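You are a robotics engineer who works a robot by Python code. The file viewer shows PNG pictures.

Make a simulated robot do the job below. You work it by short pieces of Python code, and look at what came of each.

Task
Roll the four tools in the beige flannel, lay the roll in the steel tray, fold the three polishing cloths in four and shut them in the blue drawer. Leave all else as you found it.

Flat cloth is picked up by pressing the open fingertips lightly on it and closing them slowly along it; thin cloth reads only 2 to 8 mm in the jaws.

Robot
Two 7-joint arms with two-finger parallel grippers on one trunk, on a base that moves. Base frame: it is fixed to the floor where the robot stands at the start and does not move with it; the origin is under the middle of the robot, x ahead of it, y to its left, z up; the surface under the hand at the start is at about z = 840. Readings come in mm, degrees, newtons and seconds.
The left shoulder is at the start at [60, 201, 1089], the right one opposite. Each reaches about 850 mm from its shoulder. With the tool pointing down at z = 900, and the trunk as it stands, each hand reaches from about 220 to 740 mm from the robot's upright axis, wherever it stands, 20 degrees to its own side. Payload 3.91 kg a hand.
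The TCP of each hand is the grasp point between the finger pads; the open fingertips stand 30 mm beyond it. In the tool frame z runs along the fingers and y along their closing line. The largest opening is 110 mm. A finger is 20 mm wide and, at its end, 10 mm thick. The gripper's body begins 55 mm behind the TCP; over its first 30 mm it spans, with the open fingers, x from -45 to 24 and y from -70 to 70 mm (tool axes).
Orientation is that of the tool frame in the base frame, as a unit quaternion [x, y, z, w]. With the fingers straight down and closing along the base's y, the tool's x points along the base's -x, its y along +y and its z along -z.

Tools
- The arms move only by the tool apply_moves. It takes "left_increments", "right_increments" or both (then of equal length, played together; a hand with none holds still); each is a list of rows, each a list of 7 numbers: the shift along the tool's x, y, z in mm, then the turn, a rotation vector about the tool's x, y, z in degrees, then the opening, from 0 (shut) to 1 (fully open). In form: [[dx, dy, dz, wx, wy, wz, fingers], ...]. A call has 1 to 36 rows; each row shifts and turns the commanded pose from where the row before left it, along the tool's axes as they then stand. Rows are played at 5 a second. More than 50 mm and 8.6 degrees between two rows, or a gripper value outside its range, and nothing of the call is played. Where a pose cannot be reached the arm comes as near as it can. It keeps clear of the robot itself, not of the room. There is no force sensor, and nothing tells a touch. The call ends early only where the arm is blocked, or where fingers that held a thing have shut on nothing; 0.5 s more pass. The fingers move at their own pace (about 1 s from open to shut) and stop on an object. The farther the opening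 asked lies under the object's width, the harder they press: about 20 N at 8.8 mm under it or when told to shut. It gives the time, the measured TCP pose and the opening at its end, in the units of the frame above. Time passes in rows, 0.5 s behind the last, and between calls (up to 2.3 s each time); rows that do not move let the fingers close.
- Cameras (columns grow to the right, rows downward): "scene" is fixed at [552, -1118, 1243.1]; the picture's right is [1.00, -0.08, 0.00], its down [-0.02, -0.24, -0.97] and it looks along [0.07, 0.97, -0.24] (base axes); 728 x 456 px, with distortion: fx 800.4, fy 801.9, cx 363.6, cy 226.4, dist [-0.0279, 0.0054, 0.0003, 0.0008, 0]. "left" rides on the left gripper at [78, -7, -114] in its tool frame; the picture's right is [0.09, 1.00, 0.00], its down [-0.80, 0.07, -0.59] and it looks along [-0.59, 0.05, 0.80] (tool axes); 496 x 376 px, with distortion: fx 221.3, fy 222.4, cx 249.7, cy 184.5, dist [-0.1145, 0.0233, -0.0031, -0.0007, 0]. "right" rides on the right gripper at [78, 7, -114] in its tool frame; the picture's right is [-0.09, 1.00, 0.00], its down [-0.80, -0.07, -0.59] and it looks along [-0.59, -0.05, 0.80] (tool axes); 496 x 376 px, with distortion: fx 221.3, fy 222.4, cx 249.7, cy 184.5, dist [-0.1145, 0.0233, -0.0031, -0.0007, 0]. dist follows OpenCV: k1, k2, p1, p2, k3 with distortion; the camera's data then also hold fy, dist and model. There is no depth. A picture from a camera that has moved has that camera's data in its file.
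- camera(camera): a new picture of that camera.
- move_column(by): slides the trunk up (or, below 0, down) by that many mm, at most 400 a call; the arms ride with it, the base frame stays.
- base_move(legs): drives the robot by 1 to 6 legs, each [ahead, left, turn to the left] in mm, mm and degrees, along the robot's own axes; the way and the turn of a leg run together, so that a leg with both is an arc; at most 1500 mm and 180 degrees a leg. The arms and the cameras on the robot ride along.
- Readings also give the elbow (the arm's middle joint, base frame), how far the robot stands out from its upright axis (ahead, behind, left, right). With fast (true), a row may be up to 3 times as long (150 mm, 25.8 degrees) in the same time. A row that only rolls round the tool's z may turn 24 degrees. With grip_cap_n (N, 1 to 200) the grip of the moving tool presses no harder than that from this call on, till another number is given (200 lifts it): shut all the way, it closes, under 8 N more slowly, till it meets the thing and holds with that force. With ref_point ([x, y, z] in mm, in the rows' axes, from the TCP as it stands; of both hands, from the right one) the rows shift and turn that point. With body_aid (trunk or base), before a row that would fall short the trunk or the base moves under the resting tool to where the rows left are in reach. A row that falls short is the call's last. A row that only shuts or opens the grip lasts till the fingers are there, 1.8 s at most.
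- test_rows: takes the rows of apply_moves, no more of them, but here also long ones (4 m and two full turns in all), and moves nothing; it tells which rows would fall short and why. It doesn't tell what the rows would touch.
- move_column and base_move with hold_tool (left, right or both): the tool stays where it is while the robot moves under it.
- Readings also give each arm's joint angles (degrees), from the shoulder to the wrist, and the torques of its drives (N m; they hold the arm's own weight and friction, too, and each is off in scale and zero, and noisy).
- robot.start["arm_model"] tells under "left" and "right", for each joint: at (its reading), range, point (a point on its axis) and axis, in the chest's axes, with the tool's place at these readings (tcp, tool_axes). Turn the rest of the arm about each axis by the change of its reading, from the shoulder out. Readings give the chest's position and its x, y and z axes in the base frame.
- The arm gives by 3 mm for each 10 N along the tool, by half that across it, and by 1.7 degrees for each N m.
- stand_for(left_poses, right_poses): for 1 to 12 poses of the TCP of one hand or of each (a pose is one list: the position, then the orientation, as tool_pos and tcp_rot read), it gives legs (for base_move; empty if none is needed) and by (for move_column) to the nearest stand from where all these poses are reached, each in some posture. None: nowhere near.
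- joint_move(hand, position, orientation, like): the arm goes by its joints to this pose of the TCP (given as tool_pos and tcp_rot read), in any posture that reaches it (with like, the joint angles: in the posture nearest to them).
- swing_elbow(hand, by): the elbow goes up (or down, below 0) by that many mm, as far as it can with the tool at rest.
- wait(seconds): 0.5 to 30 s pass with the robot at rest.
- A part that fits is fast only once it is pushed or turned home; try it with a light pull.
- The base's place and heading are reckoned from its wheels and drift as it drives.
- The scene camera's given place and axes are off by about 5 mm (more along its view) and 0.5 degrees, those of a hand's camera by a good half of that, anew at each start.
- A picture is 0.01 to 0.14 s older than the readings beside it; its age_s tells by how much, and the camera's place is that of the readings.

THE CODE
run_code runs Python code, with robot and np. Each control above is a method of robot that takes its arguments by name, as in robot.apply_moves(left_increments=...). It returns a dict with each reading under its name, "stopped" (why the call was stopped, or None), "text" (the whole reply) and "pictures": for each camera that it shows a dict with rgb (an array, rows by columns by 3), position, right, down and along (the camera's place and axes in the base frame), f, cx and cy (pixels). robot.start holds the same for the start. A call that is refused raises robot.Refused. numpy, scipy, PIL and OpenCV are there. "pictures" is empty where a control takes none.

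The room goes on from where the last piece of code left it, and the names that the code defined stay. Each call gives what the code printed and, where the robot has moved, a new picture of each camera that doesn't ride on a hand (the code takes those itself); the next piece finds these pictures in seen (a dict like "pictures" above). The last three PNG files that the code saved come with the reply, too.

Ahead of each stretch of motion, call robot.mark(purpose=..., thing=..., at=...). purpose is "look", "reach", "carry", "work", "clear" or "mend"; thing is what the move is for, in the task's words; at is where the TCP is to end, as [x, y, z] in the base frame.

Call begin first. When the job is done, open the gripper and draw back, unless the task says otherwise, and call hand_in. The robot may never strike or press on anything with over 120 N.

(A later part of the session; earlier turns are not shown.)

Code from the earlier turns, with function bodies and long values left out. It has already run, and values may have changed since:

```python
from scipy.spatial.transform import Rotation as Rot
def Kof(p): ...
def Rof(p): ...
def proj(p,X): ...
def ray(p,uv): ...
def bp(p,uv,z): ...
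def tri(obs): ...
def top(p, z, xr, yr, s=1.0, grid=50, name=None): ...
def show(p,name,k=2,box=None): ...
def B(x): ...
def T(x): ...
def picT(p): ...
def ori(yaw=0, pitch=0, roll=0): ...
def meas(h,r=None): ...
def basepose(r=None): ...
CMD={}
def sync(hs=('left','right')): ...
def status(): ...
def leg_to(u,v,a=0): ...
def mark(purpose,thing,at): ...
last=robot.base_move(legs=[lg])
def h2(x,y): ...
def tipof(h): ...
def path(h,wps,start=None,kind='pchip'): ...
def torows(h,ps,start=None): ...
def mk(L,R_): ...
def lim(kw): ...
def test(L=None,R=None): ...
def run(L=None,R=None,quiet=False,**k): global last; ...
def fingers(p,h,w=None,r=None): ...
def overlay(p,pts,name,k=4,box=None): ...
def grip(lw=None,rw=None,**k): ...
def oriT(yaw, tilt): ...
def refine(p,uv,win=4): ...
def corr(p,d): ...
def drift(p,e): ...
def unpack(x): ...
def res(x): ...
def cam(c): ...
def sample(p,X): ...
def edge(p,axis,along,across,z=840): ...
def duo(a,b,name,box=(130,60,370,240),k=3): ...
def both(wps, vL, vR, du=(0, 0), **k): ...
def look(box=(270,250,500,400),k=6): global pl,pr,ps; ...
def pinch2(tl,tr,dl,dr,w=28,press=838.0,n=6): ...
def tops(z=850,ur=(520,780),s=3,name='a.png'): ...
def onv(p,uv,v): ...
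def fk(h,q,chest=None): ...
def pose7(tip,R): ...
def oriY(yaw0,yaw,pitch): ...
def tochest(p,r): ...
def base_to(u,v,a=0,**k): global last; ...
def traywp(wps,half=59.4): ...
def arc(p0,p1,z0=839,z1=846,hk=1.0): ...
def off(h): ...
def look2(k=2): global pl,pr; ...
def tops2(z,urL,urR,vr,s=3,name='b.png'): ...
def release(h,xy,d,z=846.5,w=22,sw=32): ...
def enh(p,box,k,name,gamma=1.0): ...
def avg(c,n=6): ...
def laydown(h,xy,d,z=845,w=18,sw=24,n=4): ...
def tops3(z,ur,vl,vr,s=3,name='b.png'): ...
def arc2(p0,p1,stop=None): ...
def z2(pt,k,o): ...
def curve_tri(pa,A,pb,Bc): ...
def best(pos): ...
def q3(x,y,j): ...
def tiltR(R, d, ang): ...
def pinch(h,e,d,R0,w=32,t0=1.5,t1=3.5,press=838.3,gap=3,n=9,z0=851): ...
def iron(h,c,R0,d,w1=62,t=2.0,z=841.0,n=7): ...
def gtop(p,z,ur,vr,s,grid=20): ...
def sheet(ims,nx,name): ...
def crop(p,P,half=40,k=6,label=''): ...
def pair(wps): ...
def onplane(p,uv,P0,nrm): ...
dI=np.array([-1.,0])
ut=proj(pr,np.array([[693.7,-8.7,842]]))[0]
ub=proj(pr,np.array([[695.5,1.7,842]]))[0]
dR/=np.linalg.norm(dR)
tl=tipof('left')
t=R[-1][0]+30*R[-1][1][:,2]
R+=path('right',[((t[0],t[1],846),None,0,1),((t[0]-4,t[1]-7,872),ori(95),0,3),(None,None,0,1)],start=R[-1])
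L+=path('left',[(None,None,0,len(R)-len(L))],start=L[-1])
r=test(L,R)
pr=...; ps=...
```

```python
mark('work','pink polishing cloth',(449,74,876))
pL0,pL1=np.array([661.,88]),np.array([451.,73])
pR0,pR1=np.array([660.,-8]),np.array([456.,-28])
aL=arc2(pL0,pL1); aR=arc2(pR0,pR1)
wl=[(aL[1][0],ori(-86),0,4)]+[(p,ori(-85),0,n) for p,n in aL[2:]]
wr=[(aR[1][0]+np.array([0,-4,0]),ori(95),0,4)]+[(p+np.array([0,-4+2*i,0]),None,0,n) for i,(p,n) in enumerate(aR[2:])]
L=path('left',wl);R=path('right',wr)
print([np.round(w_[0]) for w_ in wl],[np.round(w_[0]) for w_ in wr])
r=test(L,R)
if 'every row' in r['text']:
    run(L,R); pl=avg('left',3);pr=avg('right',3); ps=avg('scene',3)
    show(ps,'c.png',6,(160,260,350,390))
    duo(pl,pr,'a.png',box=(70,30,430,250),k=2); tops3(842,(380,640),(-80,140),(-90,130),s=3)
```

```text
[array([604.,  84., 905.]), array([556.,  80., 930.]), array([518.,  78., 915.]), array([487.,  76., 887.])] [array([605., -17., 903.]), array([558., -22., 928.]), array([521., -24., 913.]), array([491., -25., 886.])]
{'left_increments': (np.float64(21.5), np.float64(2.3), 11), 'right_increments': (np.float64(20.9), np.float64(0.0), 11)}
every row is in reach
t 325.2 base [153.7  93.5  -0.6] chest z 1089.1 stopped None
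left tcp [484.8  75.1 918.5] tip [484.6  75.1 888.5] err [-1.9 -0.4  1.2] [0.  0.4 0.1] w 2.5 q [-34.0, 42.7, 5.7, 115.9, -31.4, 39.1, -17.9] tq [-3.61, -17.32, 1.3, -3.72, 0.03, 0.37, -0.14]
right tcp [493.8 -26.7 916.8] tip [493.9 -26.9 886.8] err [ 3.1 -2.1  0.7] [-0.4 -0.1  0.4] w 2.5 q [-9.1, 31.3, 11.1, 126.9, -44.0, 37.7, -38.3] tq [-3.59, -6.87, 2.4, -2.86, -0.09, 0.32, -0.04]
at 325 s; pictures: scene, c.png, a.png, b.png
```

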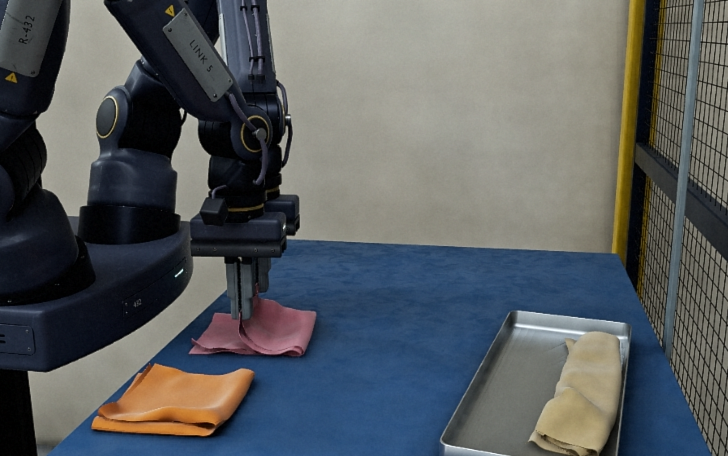

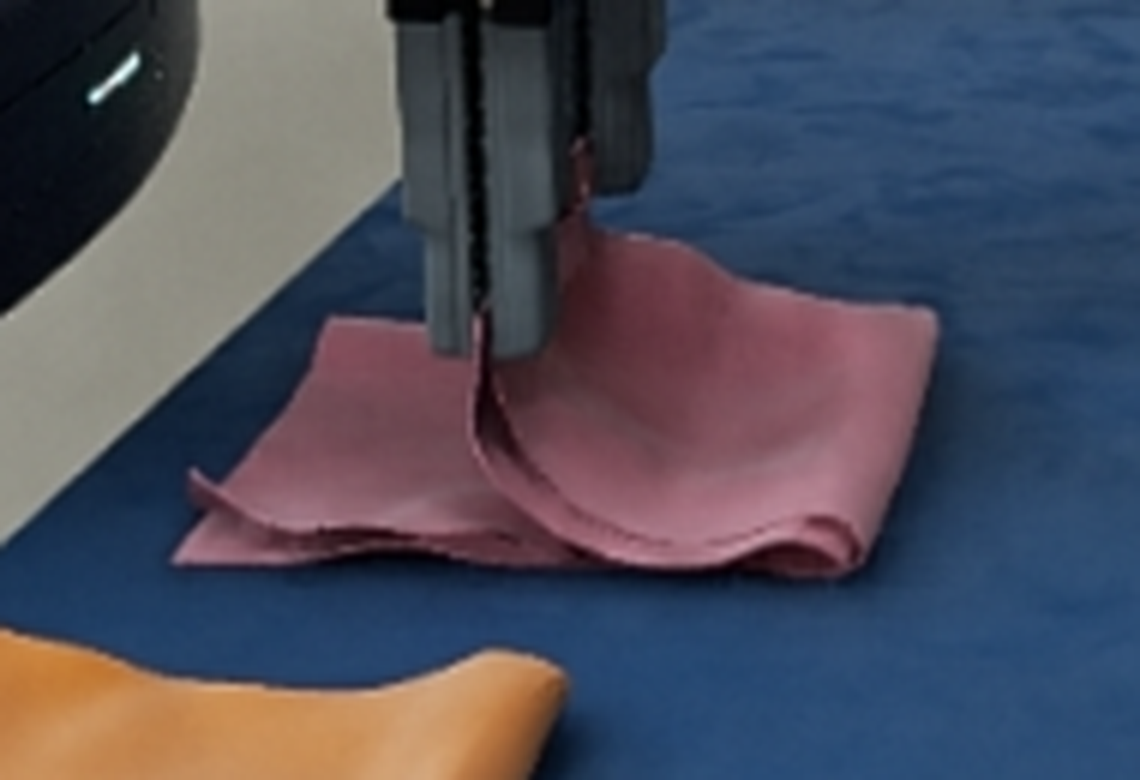

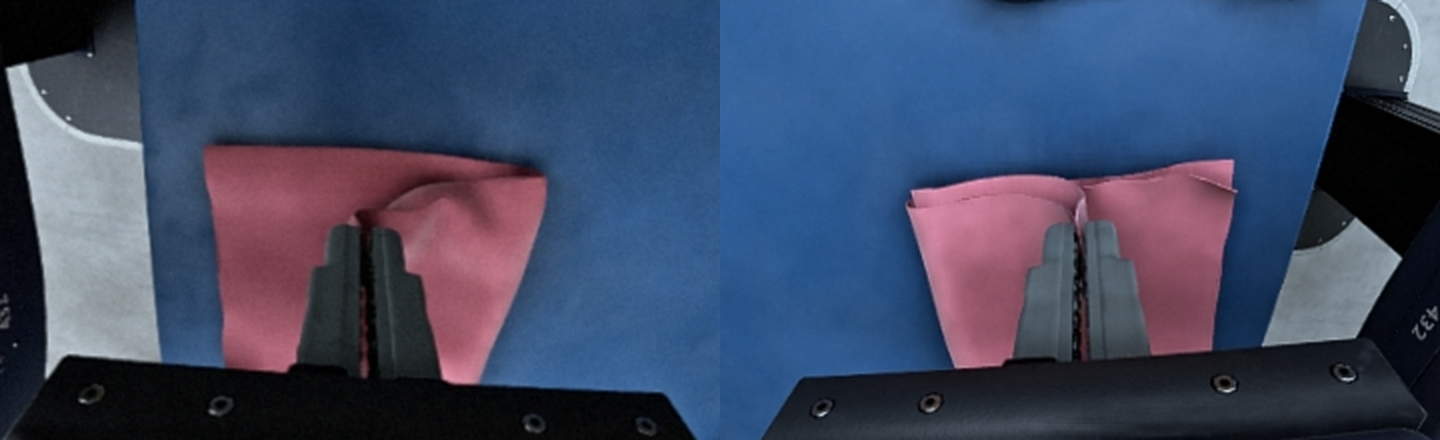

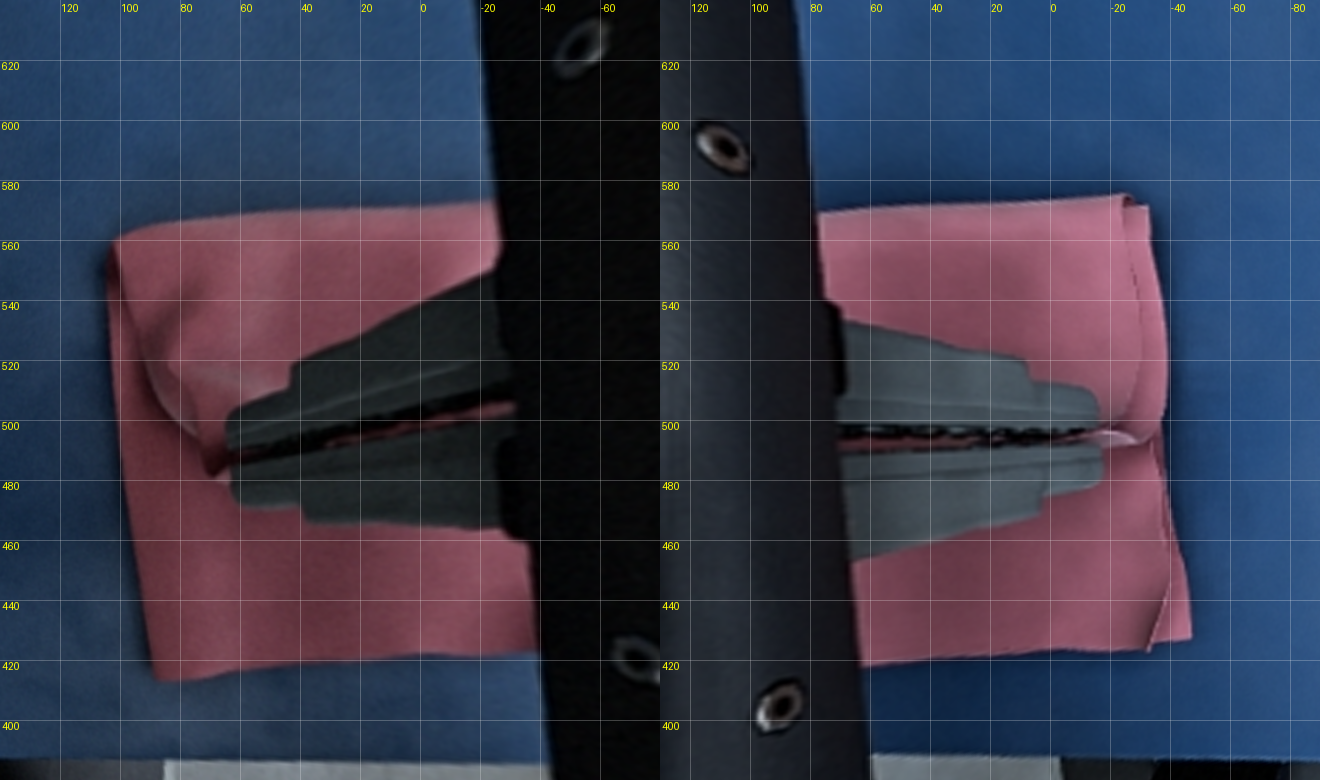

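```python
mark('work','pink polishing cloth',(420,73,905))
dd=np.array([-1,-0.087]); dd/=np.linalg.norm(dd)
xl=np.array([446,76.])+off('left'); xr=np.array([456,-31.])+off('right')
def lay2(h,xy,d,R0,z=848.5,w=20,sw=28,pt=14):
    Rp=tiltR(R0,-d,pt)
    return path(h,[((*(xy-d*9),z+12),Rp,0,4),((*xy,z),None,0,2),((*(xy+d*3),z+2),None,w,3),((*(xy+d*3),z+2),None,w,1),((*(xy+d*sw),z+2),None,w,4),((*(xy+d*(sw+4)),z+32),tiltR(R0,-d,pt/2),w+8,2)])
L=lay2('left',xl,dd,ori(-85)); R=lay2('right',xr,dd,ori(95))
r=test(L,R)
if 'every row' in r['text']:
    run(L,R); pl=avg('left',3);pr=avg('right',3); ps=avg('scene',3)
    show(ps,'c.png',6,(160,260,350,390))
    duo(pl,pr,'a.png',box=(130,60,430,250),k=3); tops3(842,(380,640),(-80,140),(-90,130),s=3)
```

```text
{'left_increments': (np.float64(20.3), np.float64(3.5), 16), 'right_increments': (np.float64(20.3), np.float64(3.5), 16)}
every row is in reach
t 329.0 base [153.7  93.5  -0.6] chest z 1089.2 stopped None
left tcp [412.3  72.9 911.6] tip [415.7  73.1 881.8] err [-0.1 -0.5  1.3] [-0.1  0.4  0.3] w 27.8 q [-52.6, 40.7, -1.0, 129.0, -39.0, 28.1, 3.9] tq [-3.48, -13.64, 0.44, -2.94, -0.1, -0.04, -0.02]
right tcp [420.9 -34.2 910.8] tip [424.6 -34.1 881. ] err [ 3.5 -2.2  0.5] [-0.5 -0.2  0.2] w 27.5 q [-26.4, 25.4, -2.5, 145.1, -62.3, 22.7, -12.4] tq [-2.6, -4.18, 1.59, -2.05, -0.19, 0.09, -0.03]
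at 329 s; pictures: scene, c.png, a.png, b.png
```

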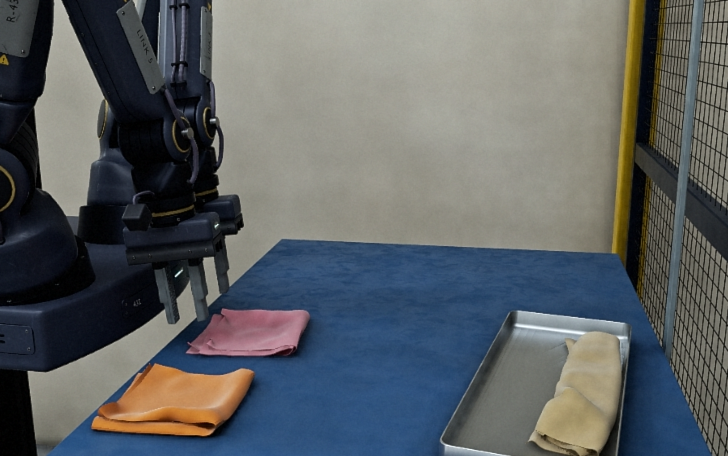

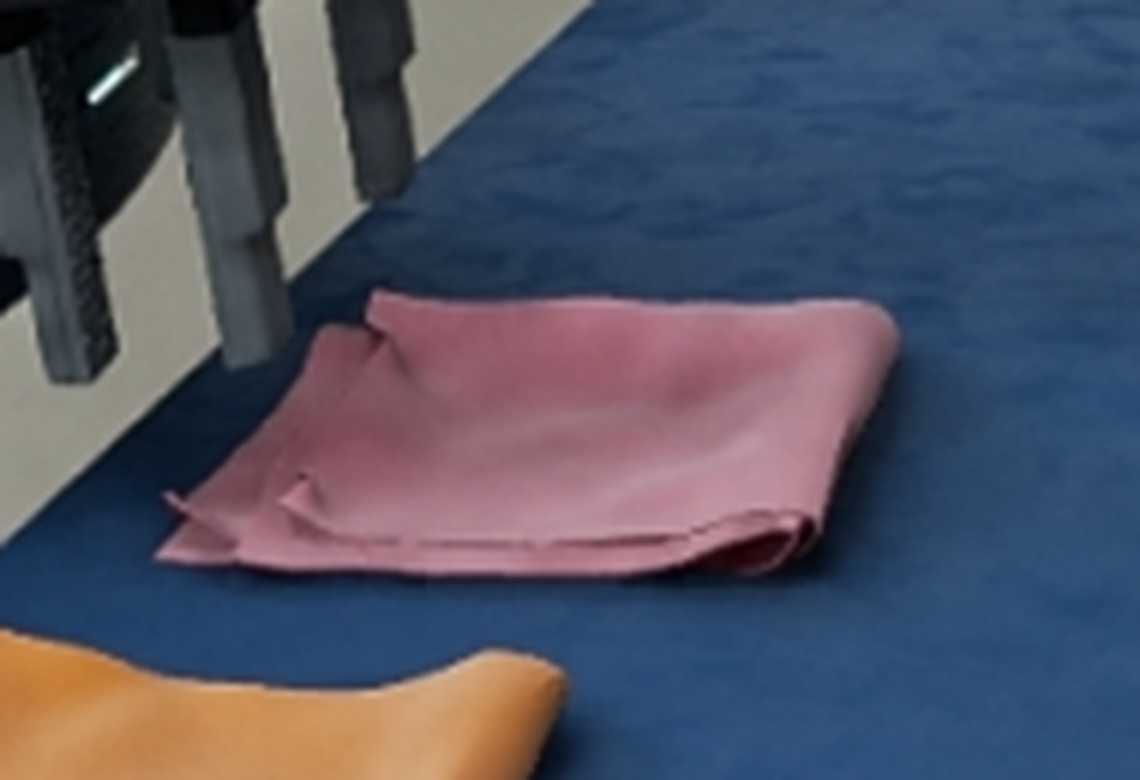

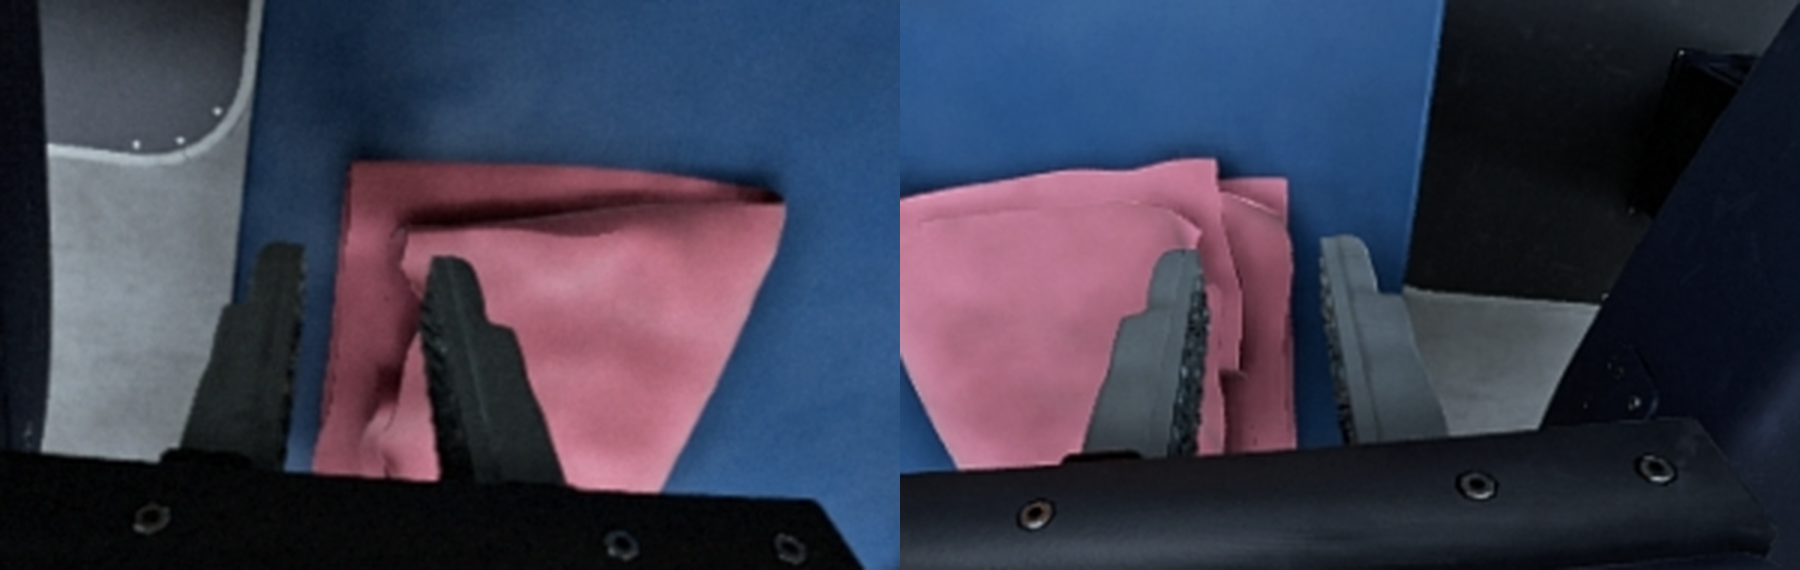

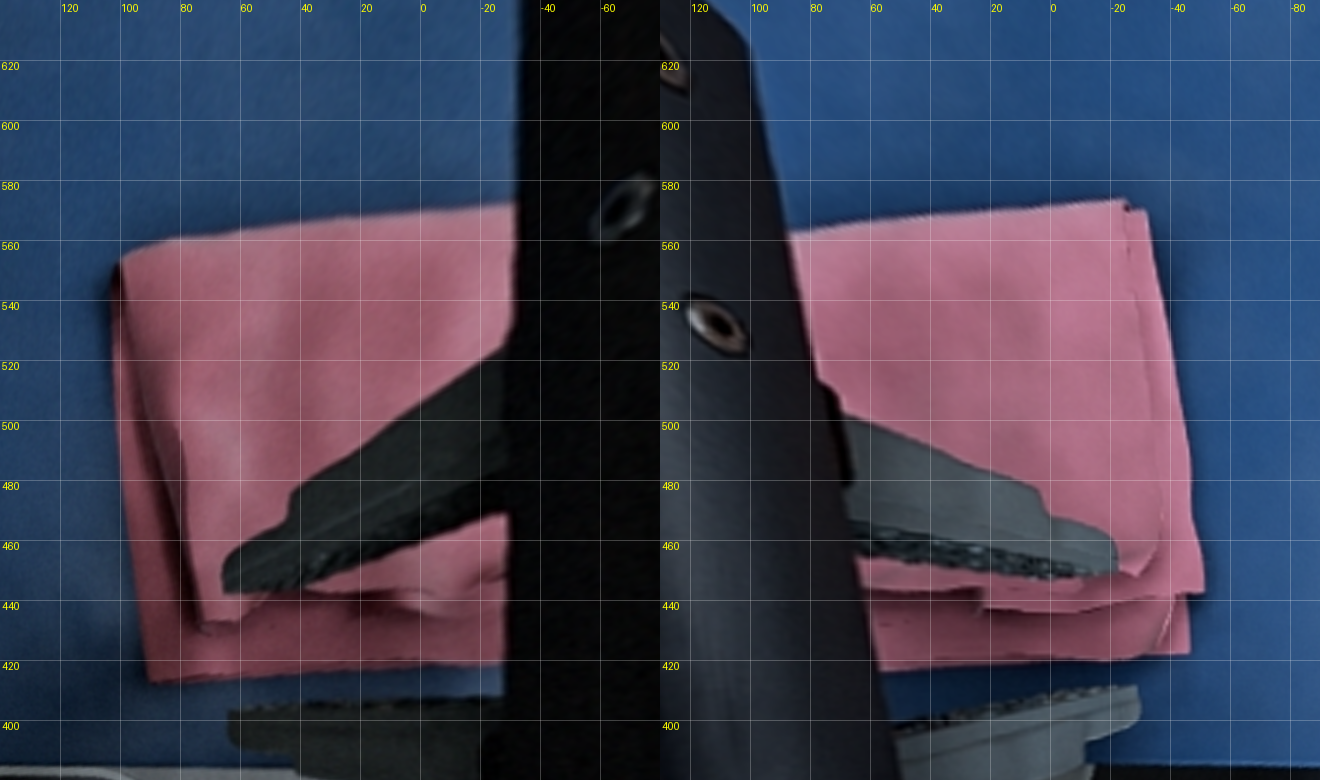

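```python
print(last['text'][:1500])
ps=avg('scene',3)
for uv in [(30,400),(32,440),(190,225),(190,270),(50,370)]:
    print(uv,onplane(ps,uv,(0,basepose()[1],0),np.array([0,1.,0])).round(0))
```

```text
time: 329.0
left_tool_pos: [417.4, -32.4, 911.6]
left_tcp_rot: [0.76, 0.647, 0.037, 0.044]
left_width: 27.8
left_joint angles: [-52.6, 40.7, -1.0, 129.0, -39.0, 28.1, 3.9]
left_joint torques: [-3.48, -13.64, 0.44, -2.94, -0.1, -0.04, -0.02]
left_elbow: [395.0, 121.0, 1390.0]
right_tool_pos: [399.0, -138.2, 910.8]
right_tcp_rot: [-0.646, 0.76, -0.05, 0.037]
right_width: 27.5
right_joint angles: [-26.4, 25.4, -2.5, 145.1, -62.3, 22.7, -12.4]
right_joint torques: [-2.6, -4.18, 1.59, -2.05, -0.19, 0.09, -0.03]
right_elbow: [294.0, -235.0, 1398.0]
left joints allow a turn about the tool's z of: [150.0, -140.0]
right joints allow a turn about the tool's z of: [150.0, -150.0]
trunk travel left (down, up): [-533.0, 57.0]
robot x, y, heading: [172.2, 52.2, -15.1]
stands out: [320.0, 290.0, 300.0, 320.0]
chest position: [176.2, 50.8, 1089.2]
chest axes: [[0.9653, -0.2611, -0.0013], [0.2611, 0.9653, 0.0005], [0.0011, -0.0008, 1.0]]
(30, 400) [ 97.  94. 679.]
(32, 440) [ 92.  94. 609.]
(190, 225) [381.  94. 972.]
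(190, 270) [377.  94. 906.]
(50, 370) [138.  94. 733.]
at 329 s; pictures: none, as the robot has not moved
```

```python
def vrows(h,poses):
    p0,R0_,g=CMD[h]; rows=[]
    for tip,R in poses:
        p=np.array(tip,float)-30*R[:,2]
        rows.append([*map(float,R0_.T@(p-p0)),*map(float,np.degrees(Rot.from_matrix(R0_.T@R).as_rotvec())),0.2]); p0,R0_=p,R
    return rows
bb=basepose()
def vt(lp,rp,vb):
    sh=np.array([bb[0]-vb[0],bb[1]-vb[1],0])
    n=max(len(lp),len(rp)); lp=lp+[lp[-1]]*(n-len(lp)); rp=rp+[rp[-1]]*(n-len(rp))
    r=robot.test_rows(left_increments=vrows('left',[(np.array(t)+sh,R) for t,R in lp]),right_increments=vrows('right',[(np.array(t)+sh,R) for t,R in rp]))
    return r['text']
for dv in (-100,-200,-260,-320,-380):
    lp=[((450,250,1000),ori(-90))]
    us=[430,400,370,340,310,280,250,220,190,160,130,100]
    rp=[((450,dv,950),ori(90))]+[((u,dv,749),ori(90)) for u in us]
    print(dv,vt(lp,rp,(0,0))[:420],'\n')
```

```text
-100 right hand would fall short: row 9, 10, 11, 12, 13 (row 9: the arm would meet the robot's body; short by 20.0 mm and 0.0 degrees; the last pose is in reach with the trunk moved by -300.0 mm; with body_aid the robot looks for a place from which the rows are in reach) 

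-200 right hand would fall short: row 9, 10, 11, 12, 13 (row 9: the arm would meet the robot's body; short by 19.0 mm and 0.0 degrees; the last pose is in reach with the trunk moved by -400.0 mm; with body_aid the robot looks for a place from which the rows are in reach) 

-260 right hand would fall short: row 10, 11, 12, 13 (row 10: the arm would meet the robot's body; short by 11.0 mm and 0.0 degrees; the last pose is in reach with the trunk moved by -400.0 mm; with body_aid the robot looks for a place from which the rows are in reach) 

-320 every row is in reach 

-380 every row is in reach
at 329 s; pictures: scene
```

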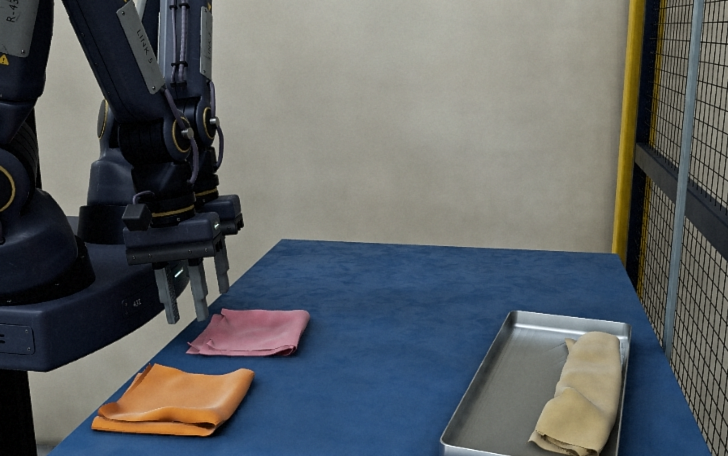

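```python
mark('reach','pink polishing cloth',(549,34,905))
L=path('left',[((480,60,895),ori(-84),28,3),((551,33,876),ori(-83),28,4)])
R=path('right',[((480,-110,905),ori(92,12),30,3),((545,-196,905),ori(90,20),30,4)])
r=test(L,R)
if 'every row' in r['text']:
    run(L,R); pl=avg('left',3); ps=avg('scene',3)
    show(ps,'c.png',6,(160,260,350,390))
    enh(pl,(100,40,340,220),5,'a.png'); top(pl,849,(400,620),(-80,140),4,grid=20,name='b.png')
```

```text
{'left_increments': (np.float64(25.2), np.float64(2.4), 7), 'right_increments': (np.float64(35.7), np.float64(2.1), 7)}
every row is in reach
t 330.9 base [153.7  93.5  -0.6] chest z 1089.2 stopped None
left tcp [550.   33.4 906.5] tip [549.8  33.3 876.5] err [-1.   0.4  0.5] [-0.2  0.4 -0.1] w 27.8 q [-31.8, 52.3, 6.5, 99.3, -30.1, 45.3, -21.5] tq [-5.65, -21.46, 1.43, -4.16, -0.03, -0.09, -0.04]
right tcp [ 538.2 -198.8  934.8] tip [ 548.4 -199.   906.6] err [ 3.5 -2.8  1.6] [-0.4  0.1  0. ] w 30.5 q [8.4, 15.5, -7.1, 131.0, -53.1, 14.1, -59.4] tq [-3.29, -5.97, 1.87, -3.27, -0.17, -0.22, 0.0]
at 331 s; pictures: scene, c.png, a.png, b.png
```

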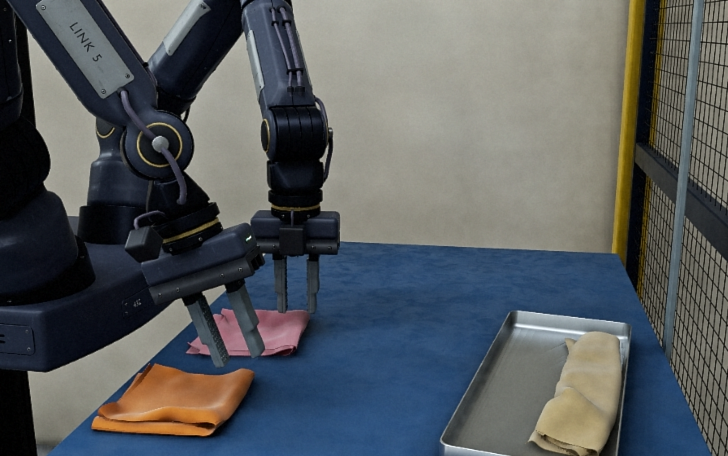

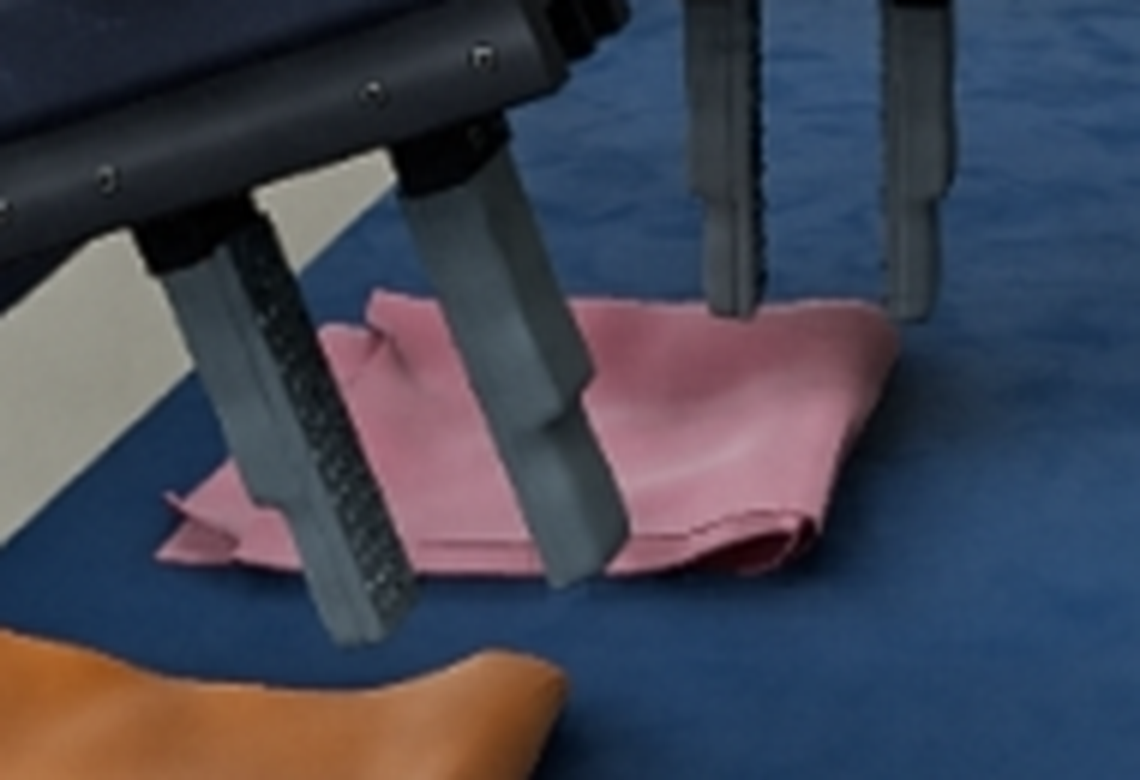

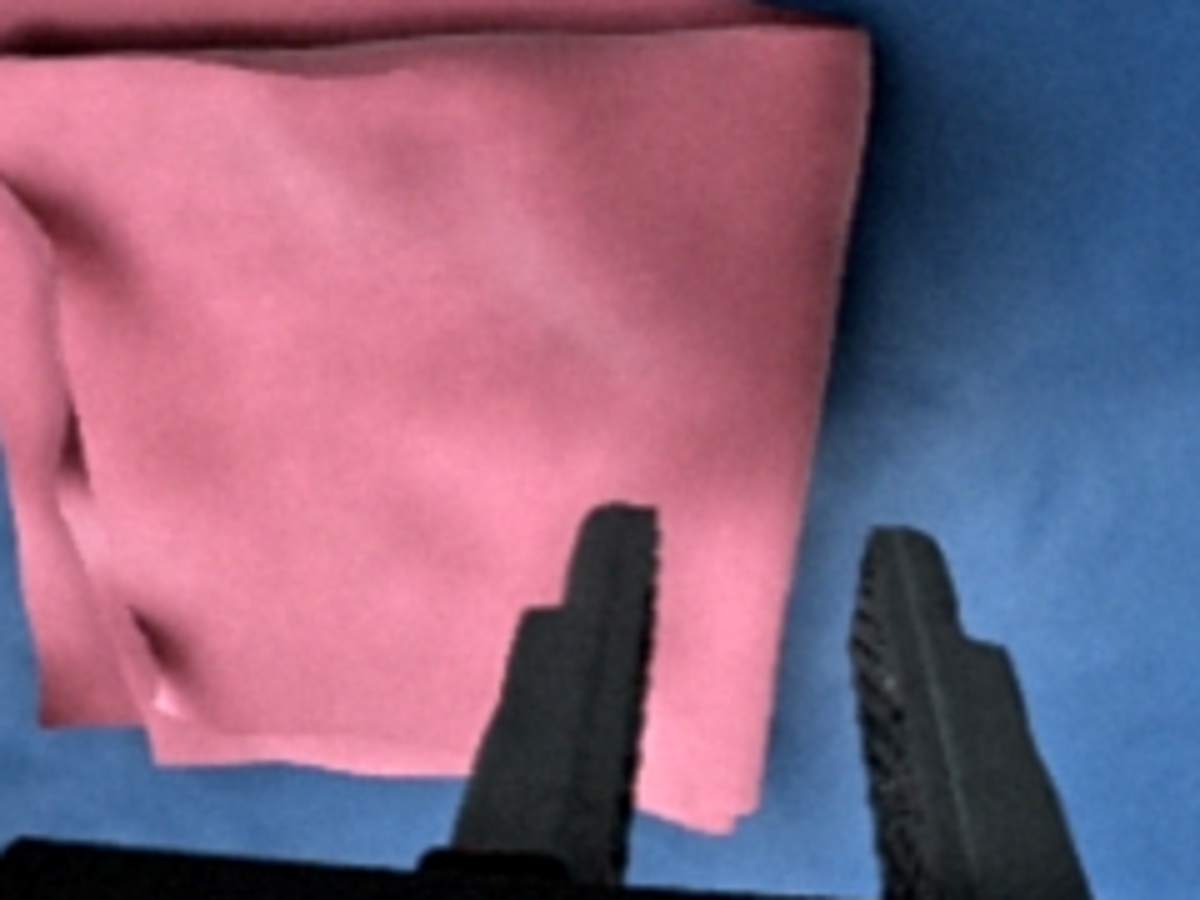

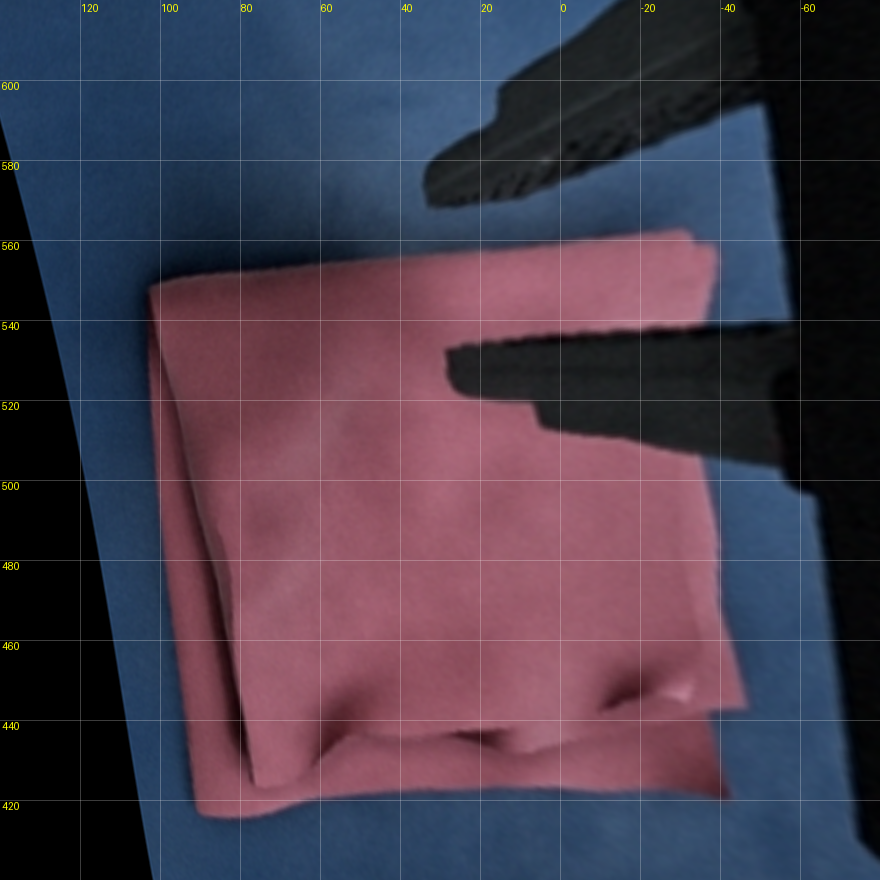

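```python
mark('carry','pink polishing cloth',(520,30,915))
dP=np.array([-0.995,-0.096])
L=pinch('left',(556,32),dP,ori(-84.5),w=31,t0=2.5,t1=2.0,gap=6,z0=862,press=840.0)
t=L[-1][0]+30*L[-1][1][:,2]
L+=path('left',[((t[0],t[1],848),None,0,1),((t[0]-12,t[1]-1,885),ori(-84.5),0,4),(None,None,0,1)],start=L[-1])
r=test(L,None)
if 'every row' in r['text']:
    run(L,None); pl=avg('left',3); ps=avg('scene',3)
    show(ps,'c.png',6,(160,240,350,390))
    enh(pl,(100,20,340,220),5,'a.png')
```

```text
{'left_increments': (np.float64(13.0), np.float64(1.0), 24)}
every row is in reach
t 335.9 base [153.7  93.5  -0.6] chest z 1089.2 stopped None
left tcp [519.4  28.  916.6] tip [519.2  27.9 886.6] err [-0.8 -0.2  1.6] [-0.2  0.4  0.4] w 8.0 q [-34.9, 49.7, 7.1, 103.8, -29.7, 44.3, -18.7] tq [-4.78, -19.83, 1.35, -4.77, -0.08, 0.12, -0.02]
right tcp [ 538.2 -198.8  934.7] tip [ 548.4 -199.   906.5] err [ 3.5 -2.8  1.5] [-0.4  0.1 -0.1] w 30.5 q [8.3, 15.5, -7.1, 131.0, -53.2, 14.1, -59.3] tq [-3.14, -5.61, 2.0, -3.42, -0.11, -0.3, -0.01]
at 336 s; pictures: scene, c.png, a.png
```

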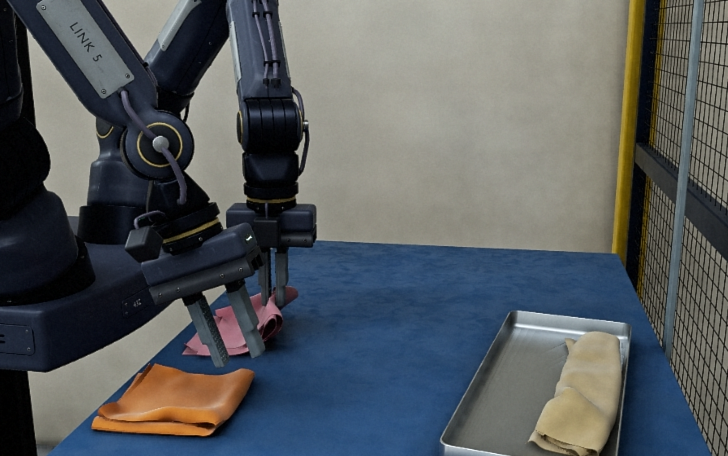

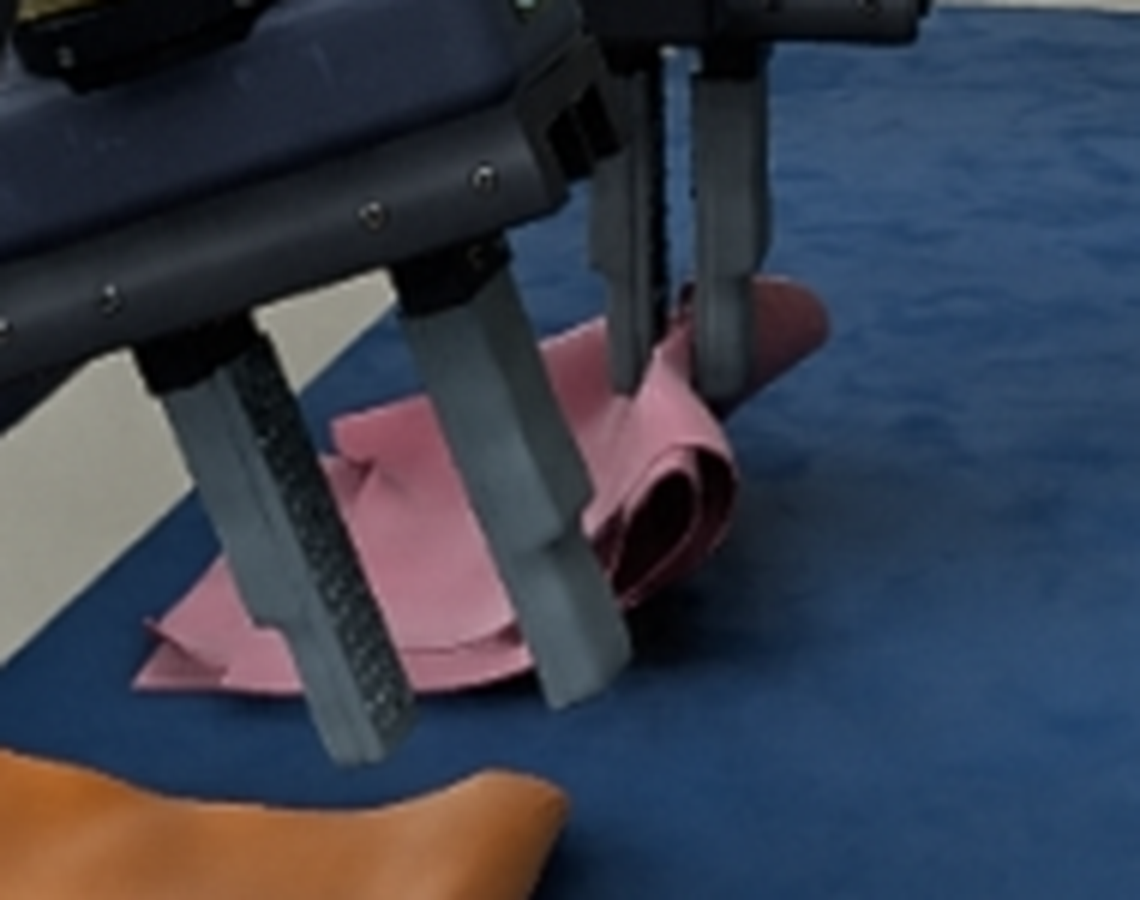

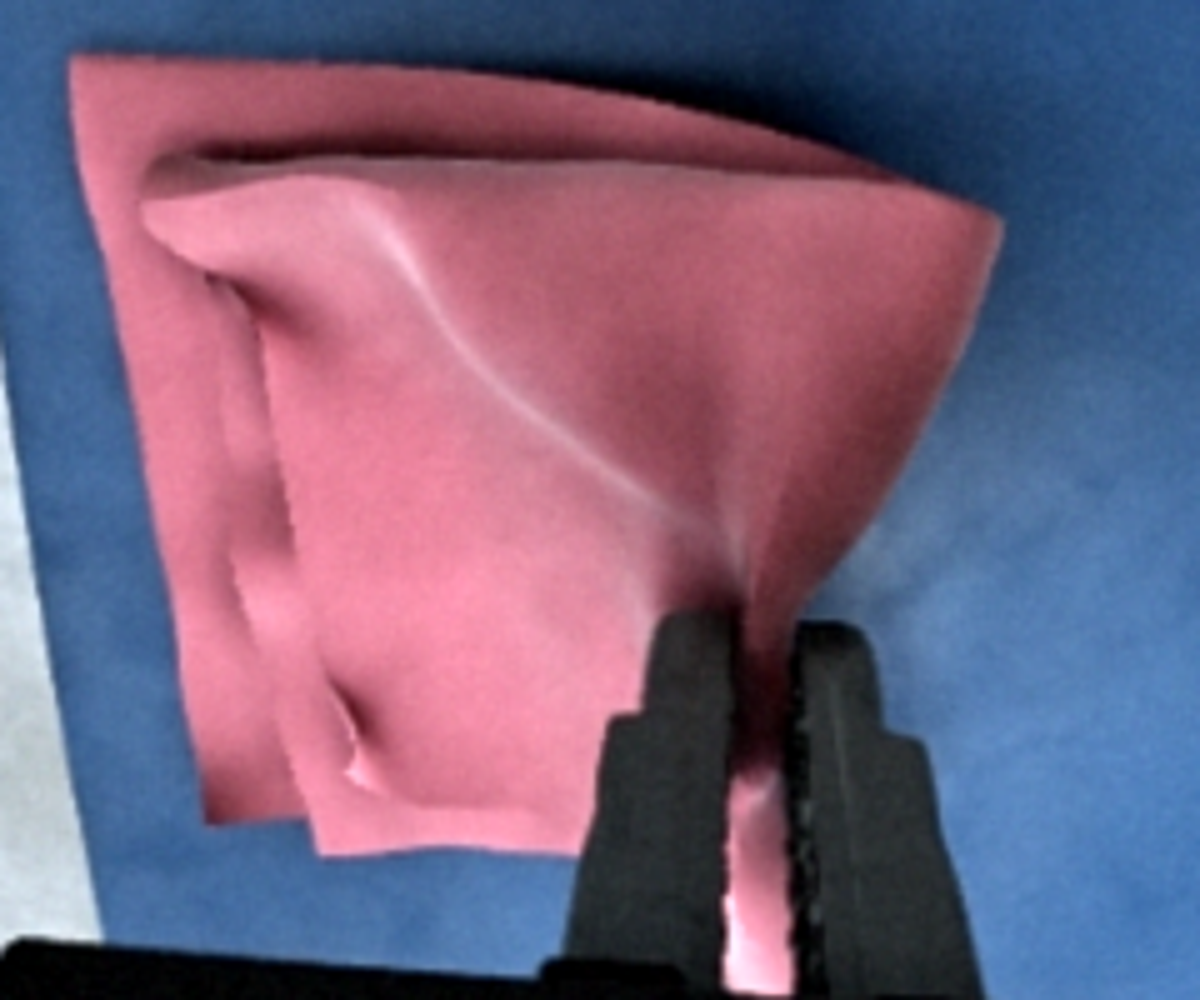

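```python
mark('carry','pink polishing cloth',(226,-280,1035))
L=path('left',[((490,22,945),ori(-87),0,4),((470,5,1005),ori(-90),0,4)])
r=test(L,None)
run(L,None,quiet=True)
ps=avg('scene',2); show(ps,'c.png',5,(140,170,370,390))
if last['stopped'] is None:
    base_to(-90,-190,0)
    pl=avg('left',3);pr=avg('right',3); duo(pl,pr,'a.png',box=(0,0,496,376),k=2)
```

```text
{'left_increments': (np.float64(17.3), np.float64(0.8), 8)}
every row is in reach
[-242.12438137868656, -284.903644320817, 0.6399999999999988]
t 341.7 base [ -91.2 -186.3   -0.1] chest z 1089.2 stopped None
left tcp [ 224.1 -268.8 1036.3] tip [ 224.  -268.8 1006.3] err [ 0.1 -0.1  1.5] [-0.   0.2  0.2] w 7.8 q [-40.6, 36.5, 14.8, 101.6, -23.2, 61.8, -20.7] tq [-4.12, -16.36, 1.67, -5.86, -0.01, 0.06, -0.01]
right tcp [ 294.6 -471.7  934.7] tip [ 305.  -471.7  906.5] err [ 3.6 -2.7  1.4] [-0.4  0.2 -0. ] w 30.5 q [8.0, 15.5, -7.6, 131.2, -53.9, 13.6, -58.6] tq [-2.62, -6.16, 2.1, -3.0, -0.08, -0.38, -0.06]
at 344 s; pictures: scene, c.png, a.png
```

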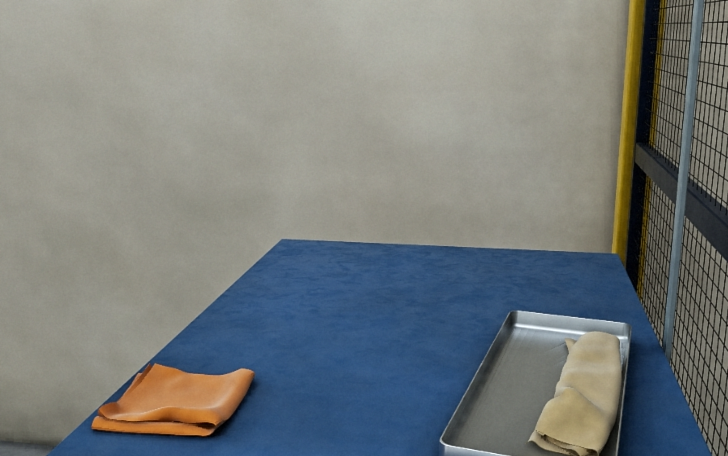

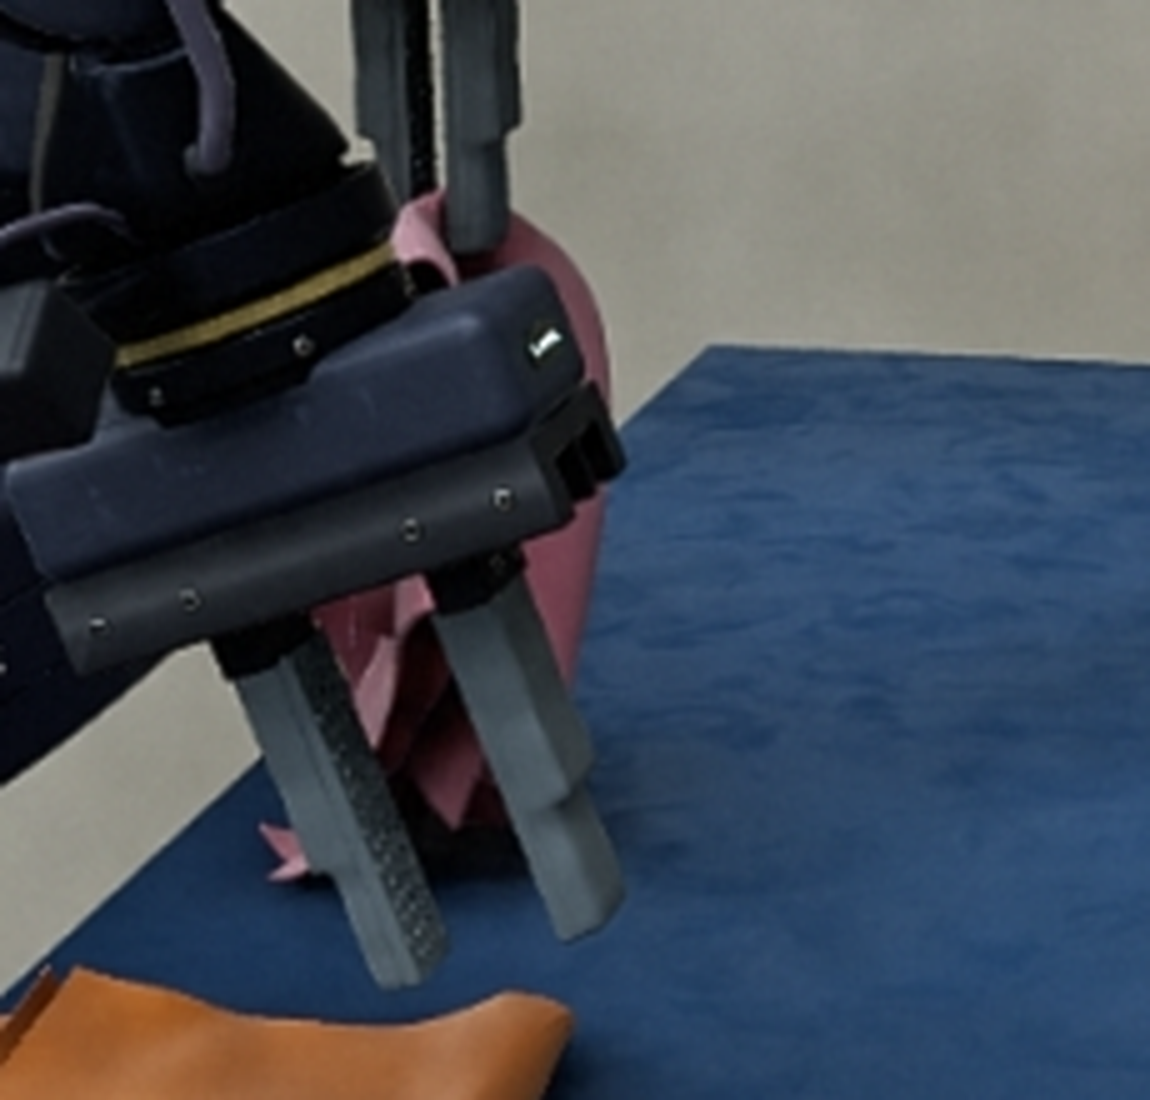

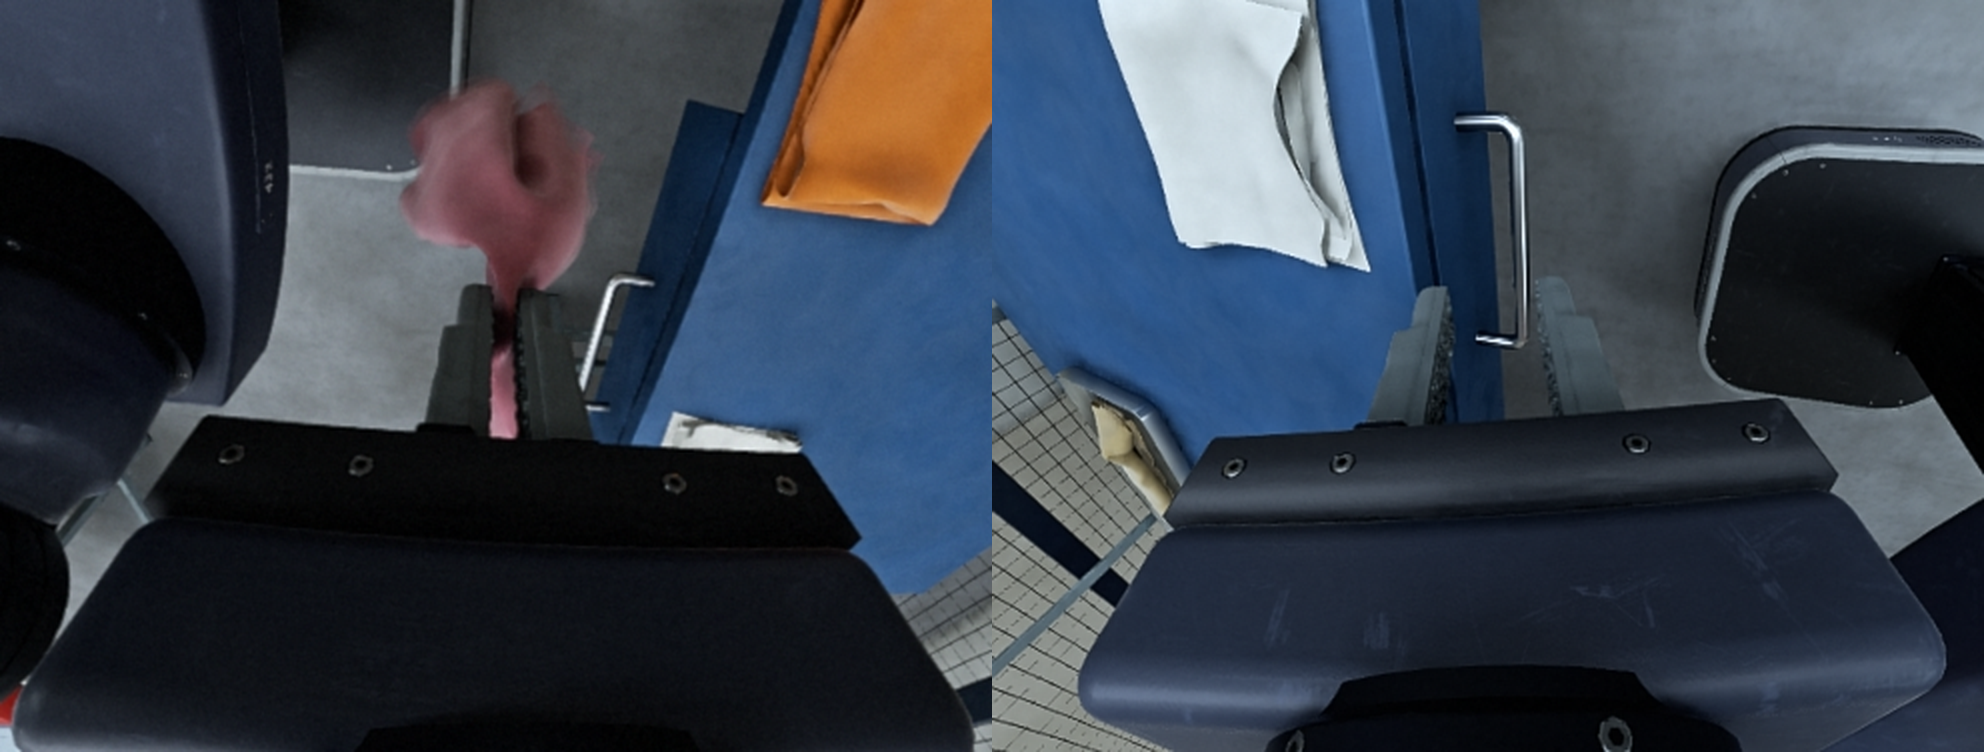

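```python
pl=avg('left',4);pr=avg('right',4)
enh(pr,(200,40,290,190),7,'a.png',0.8); enh(pl,(270,110,350,220),9,'b.png',0.8); enh(pl,(180,20,320,170),7,'c.png',0.8)
print('left post base',tri([(pr,((1477-992)/2,339/2)),(pl,(655/2,284/2))]))
print('right post base',tri([(pr,((1456-992)/2,122/2)),(pl,(608/2,408/2))]))
print('left corner',tri([(pr,((1523-992)/2,344/2)),(pl,(612/2,281/2))]))
```

```text
left post base (array([ 381. , -355.5,  762.1]), [array([-0.4,  0. ]), array([-0.3, -0.1])])
right post base (array([ 378.4, -516.4,  759.6]), [array([ 0.8, -0.1]), array([0.4, 0.2])])
left corner (array([ 339.8, -357.5,  762.8]), [array([ 0.5, -0. ]), array([0.4, 0.1])])
at 344 s; pictures: a.png, b.png, c.png
```

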